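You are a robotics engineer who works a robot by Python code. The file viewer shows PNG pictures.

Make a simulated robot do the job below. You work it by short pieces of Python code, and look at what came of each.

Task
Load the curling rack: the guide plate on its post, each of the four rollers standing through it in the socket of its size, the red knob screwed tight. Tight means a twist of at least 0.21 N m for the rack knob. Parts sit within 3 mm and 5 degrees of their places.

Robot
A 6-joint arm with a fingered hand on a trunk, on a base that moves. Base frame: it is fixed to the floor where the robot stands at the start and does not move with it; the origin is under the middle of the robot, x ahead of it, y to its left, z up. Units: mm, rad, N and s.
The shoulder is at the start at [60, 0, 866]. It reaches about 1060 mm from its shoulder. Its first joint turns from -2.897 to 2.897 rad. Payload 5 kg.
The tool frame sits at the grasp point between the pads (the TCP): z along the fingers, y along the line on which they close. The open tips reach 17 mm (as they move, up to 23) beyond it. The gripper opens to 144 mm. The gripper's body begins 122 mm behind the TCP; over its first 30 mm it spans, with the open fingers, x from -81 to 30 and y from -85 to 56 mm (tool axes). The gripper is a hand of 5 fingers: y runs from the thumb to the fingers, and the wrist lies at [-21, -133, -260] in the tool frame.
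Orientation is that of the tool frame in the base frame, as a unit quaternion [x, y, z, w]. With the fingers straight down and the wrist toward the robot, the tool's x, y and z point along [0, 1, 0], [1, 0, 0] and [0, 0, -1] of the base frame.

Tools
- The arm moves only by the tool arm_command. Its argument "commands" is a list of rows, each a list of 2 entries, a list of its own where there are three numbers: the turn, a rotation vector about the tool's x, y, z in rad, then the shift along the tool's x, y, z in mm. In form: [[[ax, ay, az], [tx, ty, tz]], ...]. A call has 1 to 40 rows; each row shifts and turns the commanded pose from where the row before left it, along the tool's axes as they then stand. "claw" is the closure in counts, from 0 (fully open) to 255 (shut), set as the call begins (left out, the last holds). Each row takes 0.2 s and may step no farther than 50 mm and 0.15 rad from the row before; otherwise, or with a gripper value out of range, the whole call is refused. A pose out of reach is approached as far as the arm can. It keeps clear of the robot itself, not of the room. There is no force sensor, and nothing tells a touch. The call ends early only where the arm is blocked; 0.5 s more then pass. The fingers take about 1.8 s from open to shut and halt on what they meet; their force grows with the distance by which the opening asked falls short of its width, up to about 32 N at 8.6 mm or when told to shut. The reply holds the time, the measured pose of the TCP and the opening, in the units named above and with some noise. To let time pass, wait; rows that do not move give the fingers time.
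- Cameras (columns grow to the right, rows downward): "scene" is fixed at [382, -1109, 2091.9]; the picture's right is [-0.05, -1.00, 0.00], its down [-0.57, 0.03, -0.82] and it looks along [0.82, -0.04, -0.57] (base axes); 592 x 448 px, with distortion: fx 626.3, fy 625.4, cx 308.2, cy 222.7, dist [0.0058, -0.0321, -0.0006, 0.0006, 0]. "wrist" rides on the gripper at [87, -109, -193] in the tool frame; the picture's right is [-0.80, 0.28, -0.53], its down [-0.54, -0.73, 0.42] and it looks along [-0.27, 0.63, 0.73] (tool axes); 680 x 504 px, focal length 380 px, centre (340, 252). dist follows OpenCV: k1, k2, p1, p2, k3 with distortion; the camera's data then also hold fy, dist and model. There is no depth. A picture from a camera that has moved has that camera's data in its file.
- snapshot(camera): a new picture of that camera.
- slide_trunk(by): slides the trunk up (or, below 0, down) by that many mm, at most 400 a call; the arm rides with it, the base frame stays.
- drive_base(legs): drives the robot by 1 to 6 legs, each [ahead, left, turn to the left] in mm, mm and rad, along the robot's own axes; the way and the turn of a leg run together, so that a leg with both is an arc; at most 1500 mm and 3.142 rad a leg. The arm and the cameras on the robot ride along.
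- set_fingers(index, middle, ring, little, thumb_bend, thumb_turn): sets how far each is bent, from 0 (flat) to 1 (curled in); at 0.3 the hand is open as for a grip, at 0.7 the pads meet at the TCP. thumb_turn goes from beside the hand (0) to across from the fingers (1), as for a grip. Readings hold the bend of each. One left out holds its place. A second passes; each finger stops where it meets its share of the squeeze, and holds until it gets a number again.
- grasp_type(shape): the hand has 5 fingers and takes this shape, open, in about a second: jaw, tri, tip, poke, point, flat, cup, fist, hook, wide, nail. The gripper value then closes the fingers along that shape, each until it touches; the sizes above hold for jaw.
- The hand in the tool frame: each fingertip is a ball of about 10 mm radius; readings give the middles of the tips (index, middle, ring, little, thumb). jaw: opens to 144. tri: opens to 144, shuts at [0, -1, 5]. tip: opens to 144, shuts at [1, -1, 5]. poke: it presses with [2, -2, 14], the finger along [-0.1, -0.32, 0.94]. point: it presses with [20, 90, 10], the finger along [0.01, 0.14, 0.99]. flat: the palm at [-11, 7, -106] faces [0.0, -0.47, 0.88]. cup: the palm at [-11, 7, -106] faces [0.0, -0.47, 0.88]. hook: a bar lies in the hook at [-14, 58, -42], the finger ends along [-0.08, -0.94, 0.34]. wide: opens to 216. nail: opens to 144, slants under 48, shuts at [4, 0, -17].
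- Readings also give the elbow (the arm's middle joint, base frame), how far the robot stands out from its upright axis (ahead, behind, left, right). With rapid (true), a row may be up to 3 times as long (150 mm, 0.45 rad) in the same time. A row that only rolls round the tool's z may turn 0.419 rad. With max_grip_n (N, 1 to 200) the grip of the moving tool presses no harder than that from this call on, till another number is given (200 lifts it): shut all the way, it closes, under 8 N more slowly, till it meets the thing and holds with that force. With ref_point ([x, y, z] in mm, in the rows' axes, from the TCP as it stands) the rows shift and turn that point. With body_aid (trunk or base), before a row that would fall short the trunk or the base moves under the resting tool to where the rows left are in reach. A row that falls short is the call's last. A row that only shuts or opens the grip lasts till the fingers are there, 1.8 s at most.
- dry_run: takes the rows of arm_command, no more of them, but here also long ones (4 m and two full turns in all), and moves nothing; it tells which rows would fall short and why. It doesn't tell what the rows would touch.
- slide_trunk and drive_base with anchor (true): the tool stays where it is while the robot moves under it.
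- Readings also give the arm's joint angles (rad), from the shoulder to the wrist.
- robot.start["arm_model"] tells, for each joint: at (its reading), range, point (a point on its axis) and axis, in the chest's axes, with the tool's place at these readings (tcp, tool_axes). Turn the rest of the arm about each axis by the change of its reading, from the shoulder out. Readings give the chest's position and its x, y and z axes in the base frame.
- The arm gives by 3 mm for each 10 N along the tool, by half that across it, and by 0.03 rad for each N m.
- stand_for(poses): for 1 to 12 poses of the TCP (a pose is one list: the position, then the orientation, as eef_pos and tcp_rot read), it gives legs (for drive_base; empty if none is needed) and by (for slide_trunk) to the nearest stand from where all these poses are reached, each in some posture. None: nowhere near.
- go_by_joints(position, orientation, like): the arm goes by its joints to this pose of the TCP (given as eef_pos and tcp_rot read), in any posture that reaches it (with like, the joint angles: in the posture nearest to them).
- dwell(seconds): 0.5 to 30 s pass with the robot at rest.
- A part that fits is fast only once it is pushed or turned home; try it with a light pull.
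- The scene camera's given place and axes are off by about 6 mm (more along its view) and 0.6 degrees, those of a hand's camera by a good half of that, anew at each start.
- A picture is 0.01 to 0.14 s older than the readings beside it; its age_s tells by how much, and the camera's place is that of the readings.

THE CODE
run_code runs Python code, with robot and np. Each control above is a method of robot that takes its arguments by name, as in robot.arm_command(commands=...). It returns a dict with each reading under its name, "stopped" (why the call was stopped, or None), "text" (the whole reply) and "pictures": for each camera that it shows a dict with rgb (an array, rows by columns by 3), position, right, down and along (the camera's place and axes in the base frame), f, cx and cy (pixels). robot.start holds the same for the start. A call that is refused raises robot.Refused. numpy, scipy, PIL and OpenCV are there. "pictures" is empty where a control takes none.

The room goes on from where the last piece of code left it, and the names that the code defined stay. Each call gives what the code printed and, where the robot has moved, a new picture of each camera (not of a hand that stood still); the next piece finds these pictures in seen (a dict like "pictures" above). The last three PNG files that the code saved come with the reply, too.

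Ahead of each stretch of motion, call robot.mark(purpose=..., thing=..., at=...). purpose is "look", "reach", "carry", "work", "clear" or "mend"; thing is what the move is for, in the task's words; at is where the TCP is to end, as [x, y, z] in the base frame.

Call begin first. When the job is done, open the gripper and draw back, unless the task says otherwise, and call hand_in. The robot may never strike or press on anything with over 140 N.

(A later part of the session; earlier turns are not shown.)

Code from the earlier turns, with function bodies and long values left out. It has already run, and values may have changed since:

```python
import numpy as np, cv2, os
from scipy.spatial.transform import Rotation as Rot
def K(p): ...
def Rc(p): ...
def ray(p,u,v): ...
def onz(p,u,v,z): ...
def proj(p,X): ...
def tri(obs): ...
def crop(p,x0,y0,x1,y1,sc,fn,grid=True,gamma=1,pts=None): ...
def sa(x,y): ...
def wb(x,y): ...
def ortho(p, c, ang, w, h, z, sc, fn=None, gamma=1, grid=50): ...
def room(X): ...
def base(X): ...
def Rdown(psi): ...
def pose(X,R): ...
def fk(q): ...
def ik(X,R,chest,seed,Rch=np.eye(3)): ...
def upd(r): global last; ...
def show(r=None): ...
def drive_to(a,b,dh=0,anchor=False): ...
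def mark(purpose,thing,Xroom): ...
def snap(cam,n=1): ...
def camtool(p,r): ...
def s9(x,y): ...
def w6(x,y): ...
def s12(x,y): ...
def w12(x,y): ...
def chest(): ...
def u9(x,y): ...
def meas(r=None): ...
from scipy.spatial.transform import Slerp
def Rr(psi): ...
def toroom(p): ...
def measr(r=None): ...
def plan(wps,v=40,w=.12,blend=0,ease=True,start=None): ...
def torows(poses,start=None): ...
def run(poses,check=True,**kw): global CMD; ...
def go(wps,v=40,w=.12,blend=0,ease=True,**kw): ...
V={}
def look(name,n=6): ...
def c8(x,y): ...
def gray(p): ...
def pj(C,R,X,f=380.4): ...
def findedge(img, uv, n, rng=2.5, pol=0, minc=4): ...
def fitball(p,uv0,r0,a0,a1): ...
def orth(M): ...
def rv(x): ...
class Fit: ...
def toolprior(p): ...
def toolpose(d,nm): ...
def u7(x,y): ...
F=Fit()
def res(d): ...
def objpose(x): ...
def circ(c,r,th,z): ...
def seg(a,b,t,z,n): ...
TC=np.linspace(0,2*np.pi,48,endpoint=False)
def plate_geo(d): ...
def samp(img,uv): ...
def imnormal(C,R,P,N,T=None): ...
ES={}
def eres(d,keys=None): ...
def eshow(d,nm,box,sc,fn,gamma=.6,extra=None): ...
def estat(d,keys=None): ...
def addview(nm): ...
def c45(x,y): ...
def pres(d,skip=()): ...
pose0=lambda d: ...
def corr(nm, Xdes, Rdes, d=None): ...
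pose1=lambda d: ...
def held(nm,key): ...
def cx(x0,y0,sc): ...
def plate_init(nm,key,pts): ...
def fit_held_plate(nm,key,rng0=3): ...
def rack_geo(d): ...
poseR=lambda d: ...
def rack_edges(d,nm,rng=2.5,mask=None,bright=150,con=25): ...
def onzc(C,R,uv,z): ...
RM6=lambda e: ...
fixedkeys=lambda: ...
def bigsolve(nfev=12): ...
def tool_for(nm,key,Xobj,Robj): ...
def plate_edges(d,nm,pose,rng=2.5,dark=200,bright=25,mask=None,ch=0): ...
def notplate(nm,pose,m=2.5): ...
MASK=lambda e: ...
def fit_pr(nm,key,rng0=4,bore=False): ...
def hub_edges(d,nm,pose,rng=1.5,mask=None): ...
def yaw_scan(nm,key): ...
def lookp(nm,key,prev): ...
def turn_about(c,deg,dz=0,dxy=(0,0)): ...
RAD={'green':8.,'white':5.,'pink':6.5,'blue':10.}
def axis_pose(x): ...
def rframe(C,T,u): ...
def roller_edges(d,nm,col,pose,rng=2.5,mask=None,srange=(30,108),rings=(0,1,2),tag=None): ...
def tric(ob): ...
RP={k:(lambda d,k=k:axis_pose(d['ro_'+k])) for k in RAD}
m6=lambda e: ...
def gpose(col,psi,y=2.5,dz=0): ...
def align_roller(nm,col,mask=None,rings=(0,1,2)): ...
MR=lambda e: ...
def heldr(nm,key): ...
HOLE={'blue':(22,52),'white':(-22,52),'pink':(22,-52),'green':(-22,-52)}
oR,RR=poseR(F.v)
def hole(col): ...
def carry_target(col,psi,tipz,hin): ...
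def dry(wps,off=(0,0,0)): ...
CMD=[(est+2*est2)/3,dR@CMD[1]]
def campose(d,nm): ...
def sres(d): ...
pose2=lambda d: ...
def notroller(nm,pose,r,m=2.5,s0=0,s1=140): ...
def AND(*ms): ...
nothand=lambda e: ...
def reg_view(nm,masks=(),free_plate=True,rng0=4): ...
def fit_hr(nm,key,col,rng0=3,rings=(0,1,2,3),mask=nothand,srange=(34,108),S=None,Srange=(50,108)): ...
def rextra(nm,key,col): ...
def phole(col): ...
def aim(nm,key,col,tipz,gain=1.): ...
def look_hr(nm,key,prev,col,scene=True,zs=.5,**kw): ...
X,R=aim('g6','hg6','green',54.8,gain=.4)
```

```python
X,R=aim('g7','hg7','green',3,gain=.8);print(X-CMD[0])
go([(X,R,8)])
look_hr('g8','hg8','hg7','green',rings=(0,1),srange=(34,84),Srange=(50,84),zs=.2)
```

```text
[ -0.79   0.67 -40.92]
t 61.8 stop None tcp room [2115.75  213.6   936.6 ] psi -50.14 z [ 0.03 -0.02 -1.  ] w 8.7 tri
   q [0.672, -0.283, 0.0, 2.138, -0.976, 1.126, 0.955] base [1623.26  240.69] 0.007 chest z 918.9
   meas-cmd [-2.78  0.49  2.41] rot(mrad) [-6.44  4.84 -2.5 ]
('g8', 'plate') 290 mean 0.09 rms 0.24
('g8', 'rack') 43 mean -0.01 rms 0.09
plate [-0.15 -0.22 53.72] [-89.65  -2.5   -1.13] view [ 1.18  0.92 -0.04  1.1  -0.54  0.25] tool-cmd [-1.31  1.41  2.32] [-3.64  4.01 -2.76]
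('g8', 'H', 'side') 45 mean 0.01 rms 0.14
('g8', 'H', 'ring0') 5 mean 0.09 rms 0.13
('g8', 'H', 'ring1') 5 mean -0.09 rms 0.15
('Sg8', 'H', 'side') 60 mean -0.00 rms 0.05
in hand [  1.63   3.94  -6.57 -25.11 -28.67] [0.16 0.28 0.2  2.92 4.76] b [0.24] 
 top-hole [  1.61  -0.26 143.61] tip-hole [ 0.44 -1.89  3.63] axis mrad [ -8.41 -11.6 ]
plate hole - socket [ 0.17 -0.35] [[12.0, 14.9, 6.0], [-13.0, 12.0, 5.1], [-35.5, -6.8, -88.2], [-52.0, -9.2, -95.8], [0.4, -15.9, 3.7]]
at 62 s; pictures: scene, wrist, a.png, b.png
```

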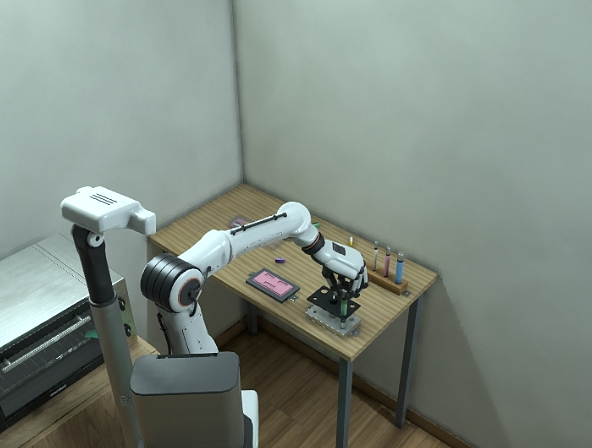

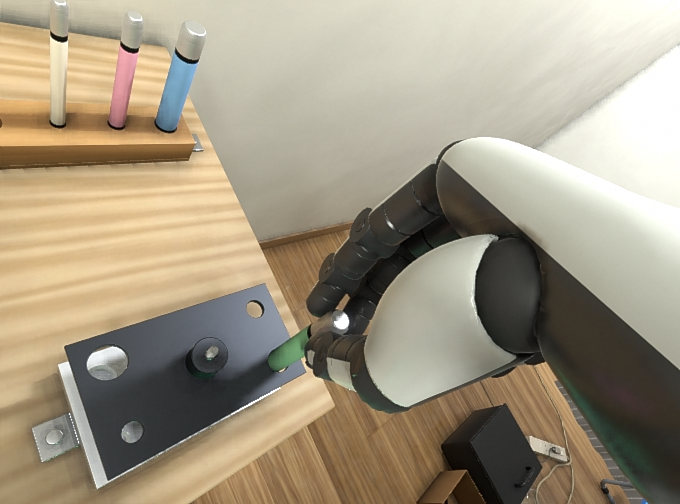

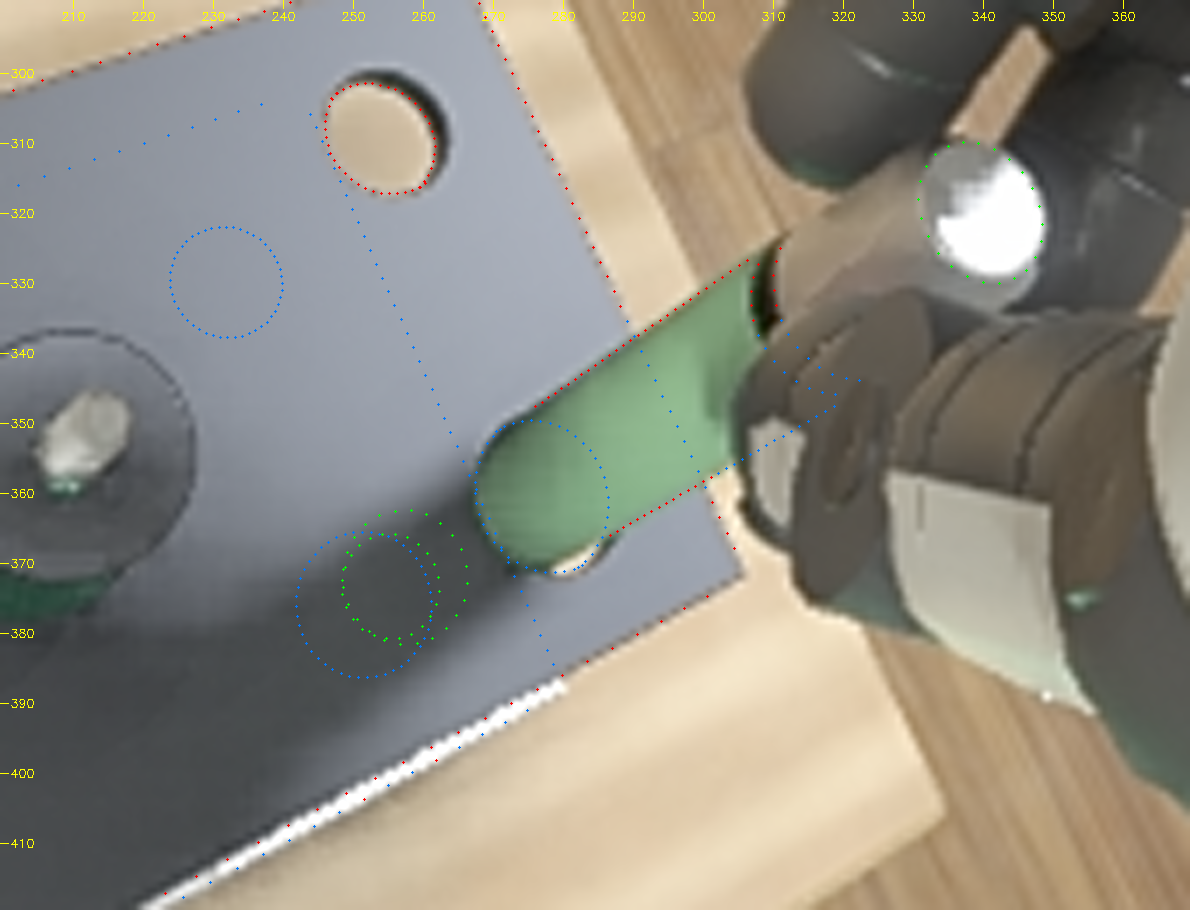

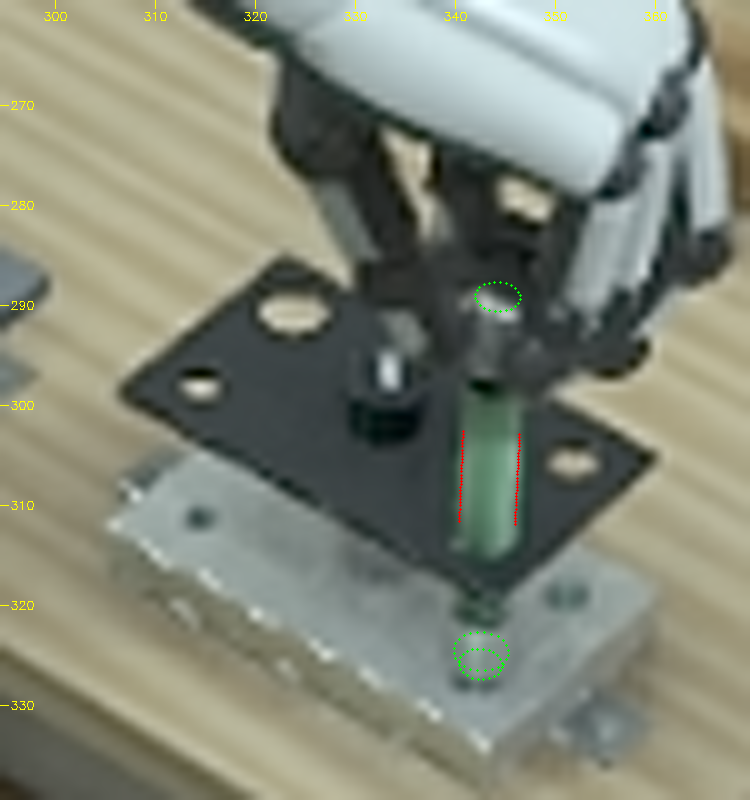

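```python
X=CMD[0]+[-0.8,0.9,0]
go([(X+[0,0,-2],None,1.5),(X+[0,0,-8],None,2.5),(X+[0,0,-19.5],None,4)],ease=False)
look_hr('g9','hg9','hg8','green',rings=(0,1),srange=(34,66),Srange=(45,66),zs=1)
```

```text
t 63.5 stop None tcp room [2116.18  215.35  917.3 ] psi -50.26 z [ 0.03 -0.02 -1.  ] w 8.7 tri
   q [0.668, -0.271, 0.0, 2.175, -0.984, 1.082, 1.011] base [1623.26  240.69] 0.007 chest z 918.9
   meas-cmd [-1.55  1.34  2.61] rot(mrad) [-5.09  3.32 -4.47]
('g9', 'plate') 277 mean 0.07 rms 0.21
('g9', 'rack') 46 mean -0.01 rms 0.07
plate [-0.25 -0.08 53.76] [-89.63  -2.6   -0.92] view [ 0.04  1.02 -0.25  1.17 -0.29  1.1 ] tool-cmd [-1.44  2.03  2.47] [-3.69  2.98 -3.8 ]
('g9', 'H', 'side') 38 mean 0.00 rms 0.14
('g9', 'H', 'ring0') 5 mean 0.05 rms 0.09
('g9', 'H', 'ring1') 5 mean -0.08 rms 0.15
('Sg9', 'H', 'side') 60 mean -0.00 rms 0.12
in hand [  1.25   4.67  -5.9  -16.4  -35.87] [ 0.42  0.62  0.7   7.63 11.62] b [0.11] 
 top-hole [  0.87   0.44 123.62] tip-hole [  0.13   0.36 -16.38] axis mrad [-5.3  -0.56]
plate hole - socket [ 0.08 -0.22] [[12.0, 14.9, 6.0], [-13.0, 12.0, 5.1], [-35.5, -6.8, -88.2], [-52.0, -9.2, -95.8], [0.4, -15.9, 3.7]]
at 64 s; pictures: scene, wrist, a.png, b.png
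```

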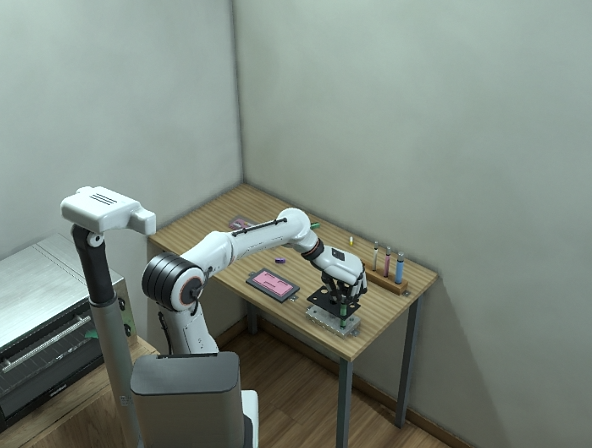

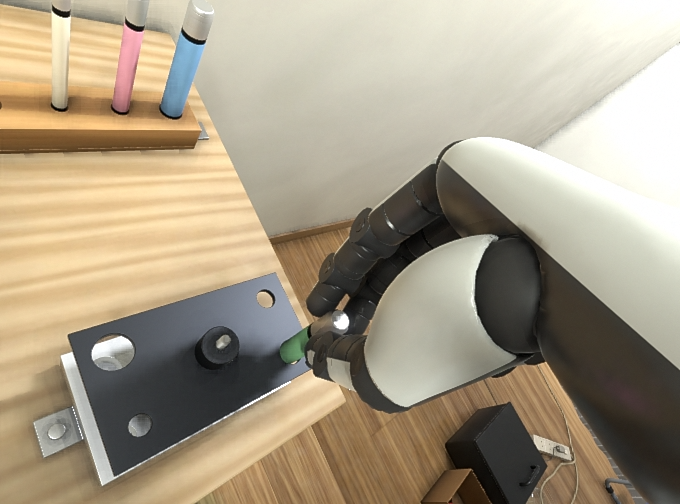

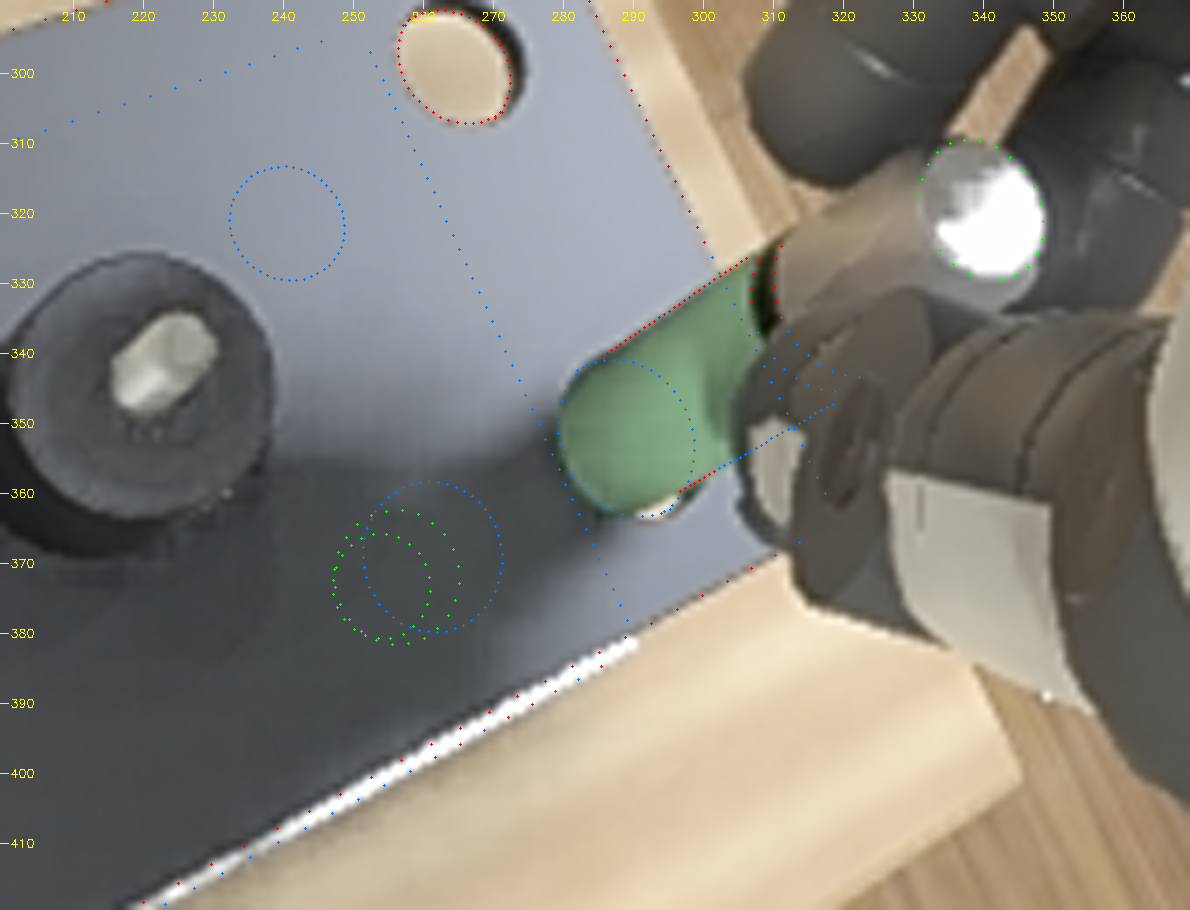

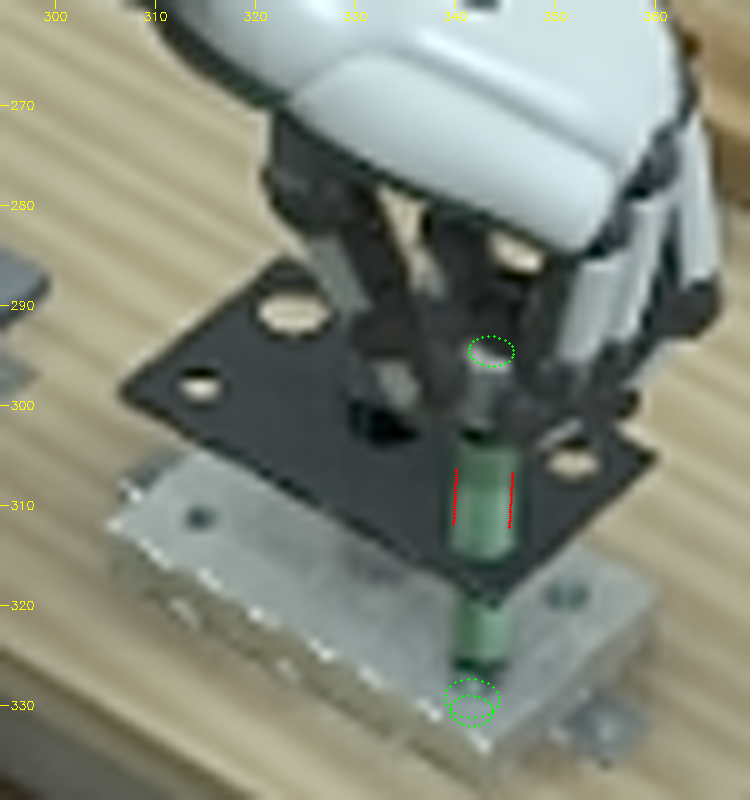

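```python
go([(CMD[0]+[0,0,-2.5],None,1.5)],ease=False)
look_hr('g10','hg10','hg9','green',rings=(0,1),srange=(34,64),scene=False,zs=.3)
mark('clear','green roller',CMD[0]+[0,0,50])
run([tuple(CMD)],claw=190)
look('g11');addview('g11')
F.v['ro_green']=np.r_[hole('green')+[0,0,123],0,0];F.pri['ro_green']=(F.v['ro_green'].copy(),np.array([1,1,5,10,10]))
INRACK=['green'];reg_view('g11')
def fit_standing(nm,col,mask=None):
    for it in range(3):
        roller_edges(F.v,nm,col,RP[col],rng=[3,2,1.2][it],rings=(0,1),srange=(30,64),mask=mask,tag='R'+col);ES[(nm,'R'+col,'side')]['bias']='b_ro'
        ks=[k for k in ES if len(k)==3 and k[1]=='R'+col]
        def con(d):
            T,u=RP[col](d); return np.r_[(T+71*u-phole(col))[:2]/.5,(T+130*u-hole(col))[:2]/.5]
        F.solve(lambda d:np.r_[eres(d,ks),con(d)],free=['ro_'+col],nfev=8)
    print(col,'top rel socket',F.v['ro_'+col][:3]-hole(col),F.v['ro_'+col][3:],F.sd['ro_'+col])
fit_standing('g11','green',mask=lambda e:(e[:,1]<358))
eshow(F.v,'g11',(200,290,370,420),7,'a.png',gamma=.7)
```

```text
t 64.4 stop None tcp room [2116.04  215.35  914.9 ] psi -50.26 z [ 0.03 -0.02 -1.  ] w 8.7 tri
   q [0.667, -0.271, 0.0, 2.18, -0.988, 1.077, 1.018] base [1623.26  240.69] 0.007 chest z 918.9
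   meas-cmd [-1.69  1.35  2.71] rot(mrad) [-5.09  3.32 -4.47]
('g10', 'plate') 283 mean 0.06 rms 0.21
('g10', 'rack') 52 mean 0.00 rms 0.08
plate [-0.24 -0.06 53.96] [-89.66  -2.14  -1.28] view [ 0.23  1.54  0.01  0.19 -0.2   0.68] tool-cmd [-1.68  2.54  2.71] [-4.5   3.08 -3.24]
('g10', 'H', 'side') 35 mean -0.01 rms 0.17
('g10', 'H', 'ring0') 5 mean -0.03 rms 0.17
('g10', 'H', 'ring1') 5 mean 0.02 rms 0.10
in hand [  0.55   5.42  -5.91 -18.93 -26.14] [ 0.38  0.62  0.3  16.59 25.16] b [0.23] 
 top-hole [  0.57  -0.06 121.39] tip-hole [  0.42  -1.52 -18.6 ] axis mrad [ -1.12 -10.45]
plate hole - socket [ 0.08 -0.19] [[12.9, 14.0, 4.8], [-13.0, 12.0, 5.1], [-34.6, -7.2, -88.6], [-51.1, -8.9, -97.3], [0.1, -15.0, 4.2]]
t 66.1 stop None tcp room [2114.97  215.19  914.5 ] psi -50.26 z [ 0.03 -0.02 -1.  ] w 38.7 tri
   q [0.667, -0.271, 0.0, 2.182, -0.988, 1.077, 1.019] base [1623.26  240.69] 0.007 chest z 918.9
   meas-cmd [-2.76  1.18  2.31] rot(mrad) [-5.09  3.32 -4.47]
('g11', 'plate') 281 mean 0.08 rms 0.22
('g11', 'rack') 53 mean -0.01 rms 0.13
plate [-0.22 -0.11 53.88] [-89.65  -1.69  -0.18] view [ 0.79  1.58 -0.22  0.48 -0.44  0.86] tool-cmd [-1.61  2.54  2.  ] [-3.99  2.97 -3.05]
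green top rel socket [  0.34  -0.77 123.02] [0.   4.87] [0.11 0.54 0.66 2.3  5.7 ]
at 66 s; pictures: scene, wrist, a.png
```

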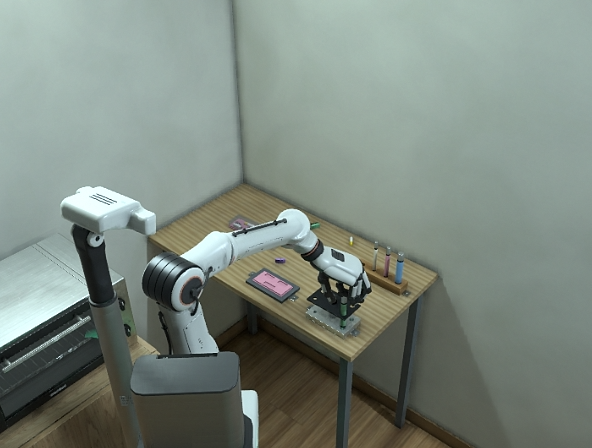

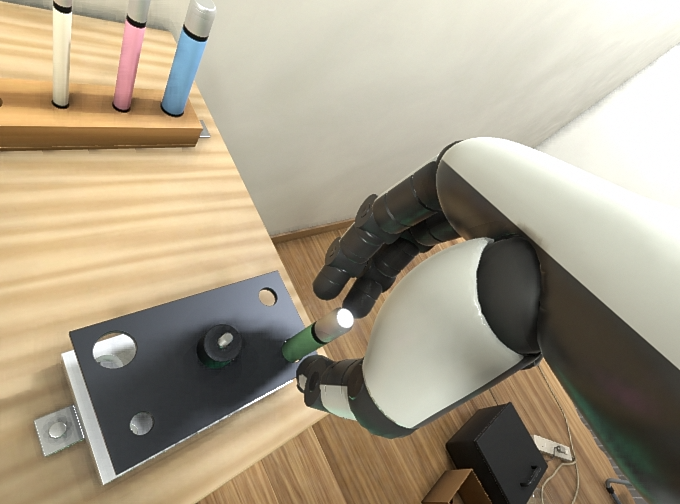

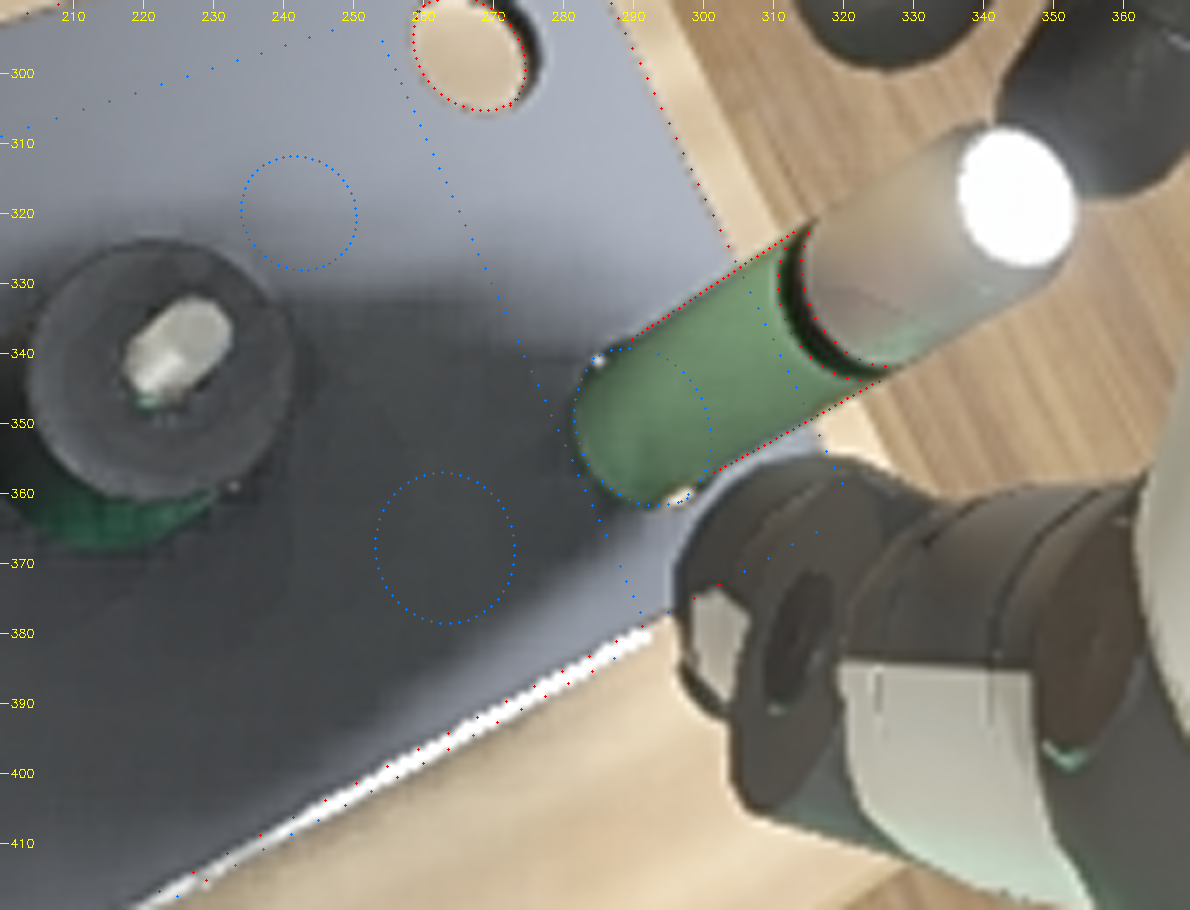

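```python
go([(CMD[0]+[0,0,22],None,14),(CMD[0]+[10,3,56],Rr(-48),25)],blend=.5)
Xg,Rg=gpose('white',-25,y=0)
mark('reach','white roller',Xg)
r=upd(robot.grasp_type(shape='tip'));print(r['fingertips'])
go([(Xg+[0,0,54],Rg,40),(Xg+[0,0,32],Rg,15)],blend=.9,claw=190)
print(last['fingertips'])
look('w4');addview('w4')
def align_roller(nm,col,mask=None,rings=(0,1,2)):
    for it in range(3):
        roller_edges(F.v,nm,col,RP[col],rng=2.5 if it==0 else 1.2,mask=mask,rings=rings); ES[(nm,col,'side')]['bias']='b_ro'
        ks=[k for k in ES if len(k)==3 and k[1]==col and k[0]==nm]
        F.solve(lambda d:eres(d,ks),free=['v_'+nm,'b_ro'],nfev=8)
    tp,tR=toolpose(F.v,nm); print(col,F.v['ro_'+col],'view',F.v['v_'+nm],'top in tool',tR.T@(F.v['ro_'+col][:3]-tp),'tool-cmd',tp-V[nm]['cmd'][0],1000*Rot.from_matrix(tR@V[nm]['cmd'][1].T).as_rotvec())
    estat(F.v,ks)
align_roller('w4','white')
eshow(F.v,'w4',(220,250,400,420),6.5,'a.png',gamma=.7)
```

```text
t 67.4 stop None tcp room [2126.04  218.95  970.  ] psi -48.07 z [ 0. -0. -1.] w 38.9 tri
   q [0.684, -0.258, 0.0, 2.023, -0.92, 1.208, 0.791] base [1623.26  240.69] 0.007 chest z 918.9
   meas-cmd [-1.69  1.95  1.81] rot(mrad) [-4.31 -1.21 -1.27]
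[[2.8, 79.5, 4.2], [-12.9, -4.9, -65.0], [-34.9, -10.1, -79.5], [-51.8, -11.8, -87.9], [-0.8, -81.9, 2.9]]
t 71.7 stop None tcp room [2385.64  288.52  948.7 ] psi -25.35 z [-0.   -0.01 -1.  ] w 36.4 tip
   q [0.672, 0.421, 0.0, 1.283, -0.681, 1.052, 0.401] base [1623.26  240.69] 0.007 chest z 918.0
   meas-cmd [0.21 0.44 0.4 ] rot(mrad) [-4.84  3.55 -6.15]
[[-0.3, 28.4, 6.2], [-11.9, -5.2, -67.1], [-35.5, -10.2, -78.0], [-51.8, -11.8, -87.9], [0.0, -28.9, 3.8]]
white [2385.44  288.07  924.3    -3.77    1.73] view [-1.02  0.97 -0.34  0.33  0.89 -0.  ] top in tool [-0.72  1.35 24.16] tool-cmd [-0.82  1.3   0.16] [-2.99  3.82 -6.55]
('w4', 'white', 'side') 60 mean 0.03 rms 0.28
('w4', 'white', 'ring0') 13 mean -0.02 rms 0.37
('w4', 'white', 'ring1') 13 mean 0.08 rms 0.20
('w4', 'white', 'ring2') 13 mean 0.08 rms 0.23
at 72 s; pictures: scene, wrist, a.png
```

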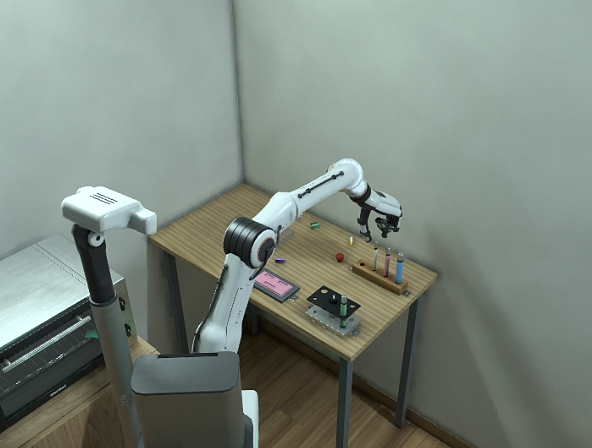

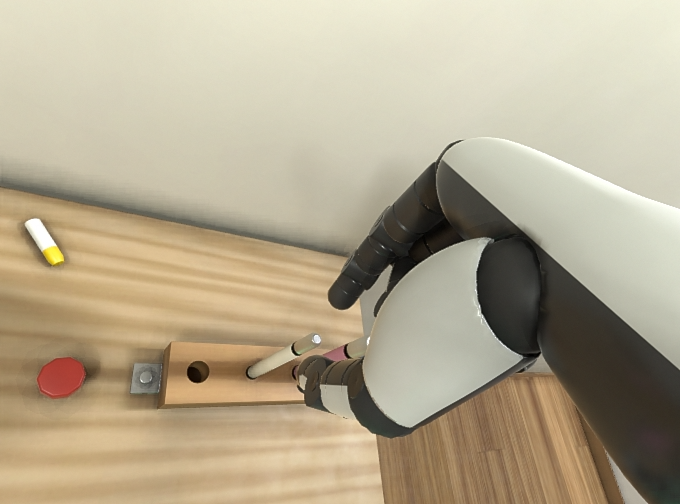

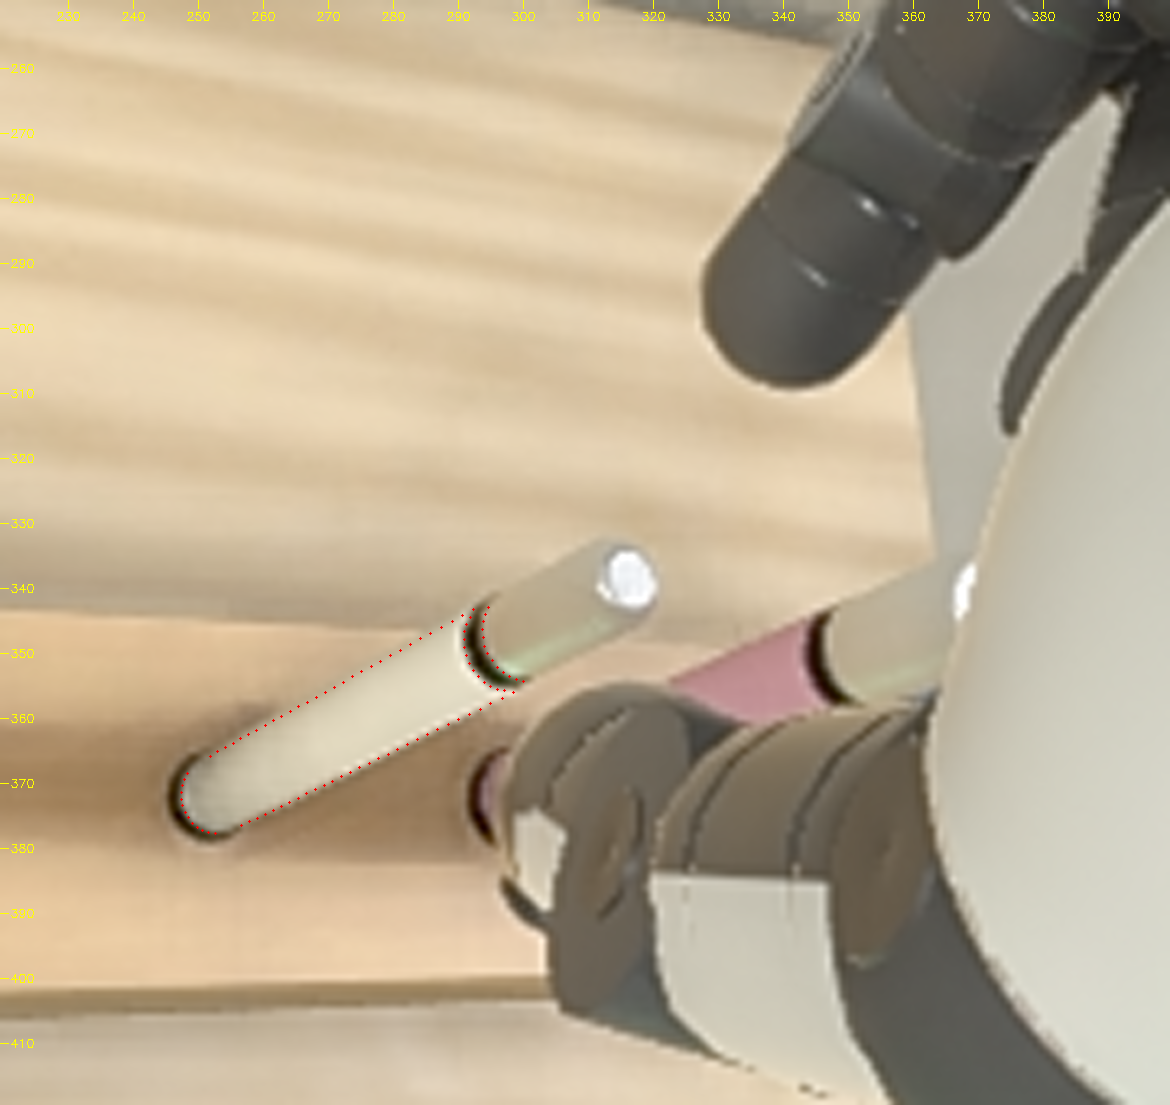

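```python
def pick(col,pre,nm1,nm2,key,y=0.5,x=0.3,grip=5,psi=-25):
    Xg,Rg=gpose(col,psi,y=y); Xg=Xg-Rg@[x,0,0]; X,R=corr(pre,Xg,Rg)
    go([(X+[0,0,16],R,12),(X+[0,0,-.7],R,9)])
    look(nm1);addview(nm1); align_roller(nm1,col,mask=lambda e:e[:,0]<330)
    tp,tR=toolpose(F.v,nm1); hin=tR.T@(F.v['ro_'+col][:3]-tp)
    assert np.abs(hin[:2]-[x,y]).max()<2.2
    run([tuple(CMD)],claw=255,max_grip_n=grip); print(last['fingertips'])
    look(nm2);addview(nm2); V[nm2]['tp']=(tp,tR)
    F.add(key,np.r_[hin,0,0],[3,3,.3,50,50])
    fit_hr(nm2,key,col,rings=(0,1,2))
    eshow(F.v,nm2,(220,270,390,410),7,'a.png',gamma=.7)
pick('white','w4','w5','w6','hw6')
```

```text
t 74.0 stop None tcp room [2384.09  287.1   916.  ] psi -24.9 z [ 0.  0. -1.] w 36.4 tip
   q [0.677, 0.421, 0.0, 1.363, -0.663, 0.951, 0.456] base [1623.26  240.69] 0.007 chest z 918.0
   meas-cmd [-1.58  0.39  0.56] rot(mrad) [ 0.24  1.46 -4.85]
white [2385.44  288.07  924.3    -3.77    1.73] view [-0.79  1.05 -0.49  0.25  0.22  0.01] top in tool [ 0.78  1.66 -8.18] tool-cmd [-2.05  1.38  0.68] [-0.25  1.8  -4.21]
('w5', 'white', 'side') 60 mean 0.02 rms 0.28
('w5', 'white', 'ring0') 13 mean 0.03 rms 0.31
('w5', 'white', 'ring1') 13 mean 0.03 rms 0.20
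('w5', 'white', 'ring2') 13 mean 0.04 rms 0.25
t 75.7 stop None tcp room [2384.17  287.17  915.9 ] psi -24.9 z [ 0.  0. -1.] w 5.5 tip
   q [0.677, 0.421, 0.0, 1.363, -0.663, 0.951, 0.456] base [1623.26  240.69] 0.007 chest z 918.0
   meas-cmd [-1.5   0.46  0.46] rot(mrad) [ 0.24  1.46 -4.85]
[[1.5, 9.3, 5.5], [-13.1, -5.6, -71.2], [-35.2, -10.0, -82.0], [-51.7, -12.4, -91.2], [-0.7, -17.6, 4.6]]
('w6', 'H', 'side') 46 mean -0.01 rms 0.24
('w6', 'H', 'ring0') 0 
('w6', 'H', 'ring1') 0 
('w6', 'H', 'ring2') 13 mean 0.02 rms 0.16
in hand [-3.57 -0.95 -8.17 40.92  9.98] [ 1.62  1.84  0.3  15.   17.09] b [-0.04] 
 top-hole [262.06 -31.68 124.67] tip-hole [266.02 -26.69 -15.19] axis mrad [28.26 35.64]
at 76 s; pictures: scene, wrist, a.png
```

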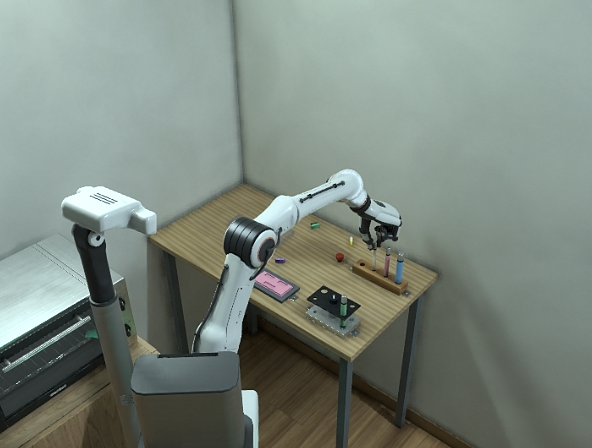

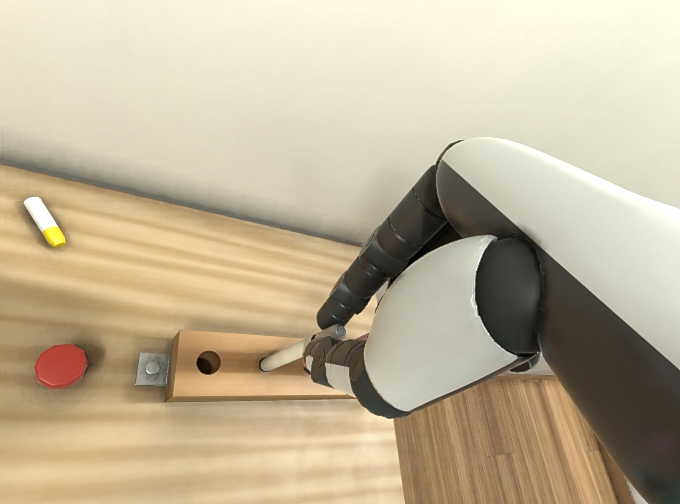

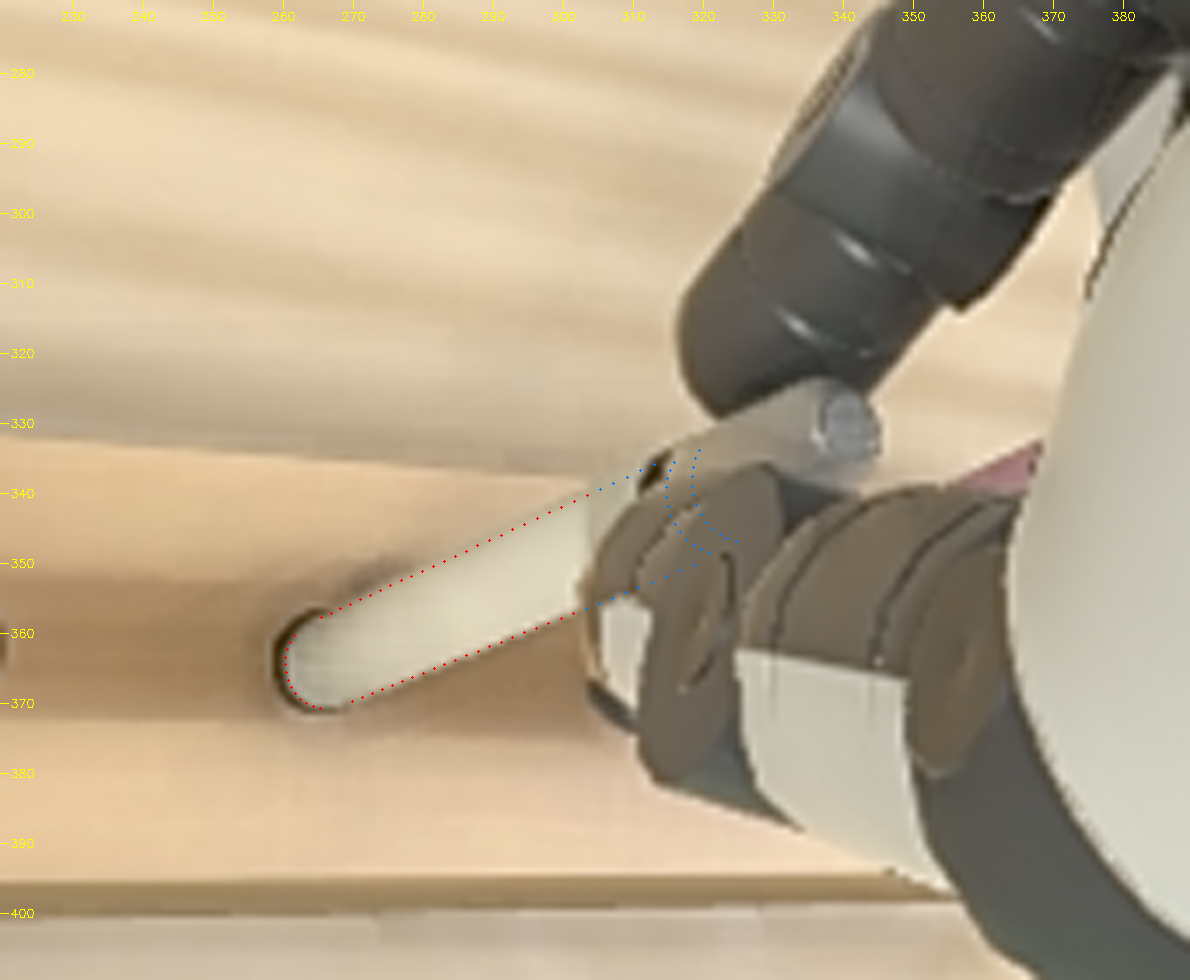

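```python
def top_edges(d,nm,col,pose,rng):
    C,R=campose(d,nm); A=TC[::2]
    def g(d):
        T,u=pose(d); return T+circ((0,0),RAD[col]-d['cham'][0],A,0)[0]
    uv,n=imnormal(C,R,g(d),circ((0,0),1,A,0)[1]); e,ok,b=findedge(V[nm]['rgbf'],uv,n,rng,0,4)
    ES[(nm,'H','top')]=dict(nm=nm,g=g,e=e,n=n,ok=ok,sig=.7)
F.add('cham',1.9,.4)
def fit_hr(nm,key,col,rng0=3,rings=(0,1,2,3),mask=nothand,srange=(34,108),S=None,Srange=(50,108),top=None):
    def tres(d):
        if top is None: return np.zeros(0)
        return (pj(*campose(d,nm),heldr(nm,key)(d)[0])[0]-top)/.25
    if top is not None: F.solve(tres,free=[key])
    for it in range(4):
        rg=[rng0,2,1.3,1.0][it]
        roller_edges(F.v,nm,col,heldr(nm,key),rng=rg,mask=mask,rings=rings,tag='H',srange=srange); ES[(nm,'H','side')]['bias']='b_ro'
        ks=[(nm,'H','side')]+[(nm,'H','ring%d'%i) for i in rings]; fr=[key,'b_ro']
        if S:
            roller_edges(F.v,S,col,heldr(nm,key),rng=min(rg,1.5),rings=(),tag='H',srange=Srange); ES[(S,'H','side')]['bias']='b_S'; ks.append((S,'H','side')); fr.append('b_S')
        F.solve(lambda d:np.r_[eres(d,ks),tres(d)],free=fr,nfev=10)
    print(*['%s:%d/%.2f'%(k[0]+k[2],ES[k]['ok'].sum(),np.sqrt(np.mean((eres(F.v,[k])*.35)**2)) if ES[k]['ok'].any() else 0) for k in ks],'top res',tres(F.v)*.25)
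    T,u=heldr(nm,key)(F.v); print('in hand',F.v[key],F.sd[key],'b',F.v['b_ro'],'\n top-hole',T-hole(col),'tip-hole',T+140*u-hole(col),'axis mrad',u[:2]*1000)
fit_hr('w6','hw6','white',rings=(2,),top=cx(220,270,7)(845,424))
T,u=heldr('w6','hw6')(F.v);print(T,T+115*u,F.v['ro_white'])
eshow(F.v,'w6',(250,300,360,385),11,'a.png',gamma=.7,extra=rextra('w6','hw6','white'))
```

```text
w6side:48/0.23 w6ring2:13/0.18 top res [0.18 1.88]
in hand [-0.6  -3.86 -8.13 13.07 36.27] [0.22 0.3  0.3  1.9  2.59] b [-0.09] 
 top-hole [260.66 -27.77 124.64] tip-hole [266.32 -27.86 -15.25] axis mrad [40.39 -0.65]
[2379.85  289.14  924.24] [2384.49  289.07  809.33] [2385.44  288.07  924.3    -3.77    1.73]
at 76 s; pictures: a.png
```

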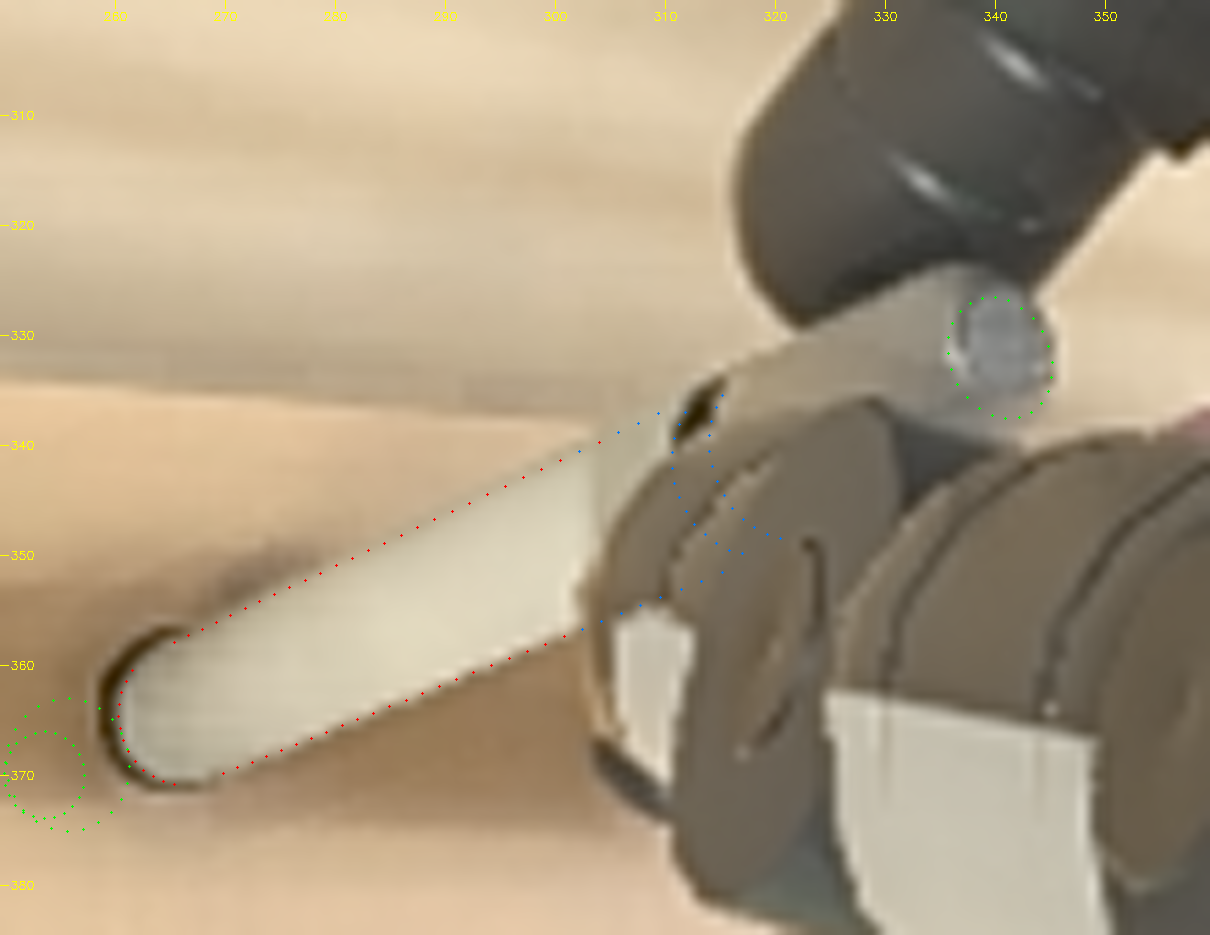

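```python
def carry(nm,key,col,psi=-50,tipz=66,via=None):
    T,u=heldr(nm,key)(F.v); tp,tR=toolpose(F.v,nm); dR=rv(np.cross(u,[0,0,-1.])); piv=T+122*u
    X1,R1=corr(nm,piv+dR@(tp-piv),dR@tR)
    tip=piv+[0,0,-18]; y=(dR@tR)[:,1]; dZ=rv([0,0,np.radians(psi)-np.arctan2(y[1],y[0])])
    Xt=hole(col)+[0,0,tipz]+dZ@(piv+dR@(tp-piv)-tip); Rt=dZ@dR@tR
    X2=Xt-np.array([-2.2,1.8,1.7]); R2=rv([.003,-.003,.004])@Rt
    mark('carry',col+' roller',Xt-[0,0,tipz+16.5])
    Rm=Slerp([0,1],Rot.from_matrix([R1,R2]))([.3]).as_matrix()[0]
    go([(X1+[0,0,4],R1,5),(X1+[0,0,32],R1,12),(X1+[0,0,62],R1,25),(np.r_[X1[:2]*.7+X2[:2]*.3,X2[2]+12],Rm,36),(X2+[0,0,9],R2,36),(X2,R2,7)],blend=.8)
INBLOCK=['pink','blue']
carry('w6','hw6','white')
look('w7');addview('w7');V['Sw7']=toroom(snap('scene',6));print(last['fingertips'])
crop(V['w7'],220,290,370,420,8,'a.png',gamma=.7);crop(V['Sw7'],295,240,370,340,10,'b.png',gamma=.7)
```

```text
t 80.1 stop None tcp room [2121.73  313.35  997.8 ] psi -49.92 z [-0.04  0.02 -1.  ] w 4.0 tip
   q [0.44, -0.195, 0.0, 1.885, -1.031, 1.499, 0.869] base [1623.26  240.69] 0.007 chest z 918.8
   meas-cmd [-2.32  0.65  2.17] rot(mrad) [-5.84  5.43 -2.53]
[[1.5, 9.3, 5.5], [-12.6, -3.5, -81.1], [-36.1, -6.9, -91.0], [-52.0, -8.6, -97.4], [1.2, -16.7, 3.8]]
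at 80 s; pictures: scene, wrist, a.png, b.png
```

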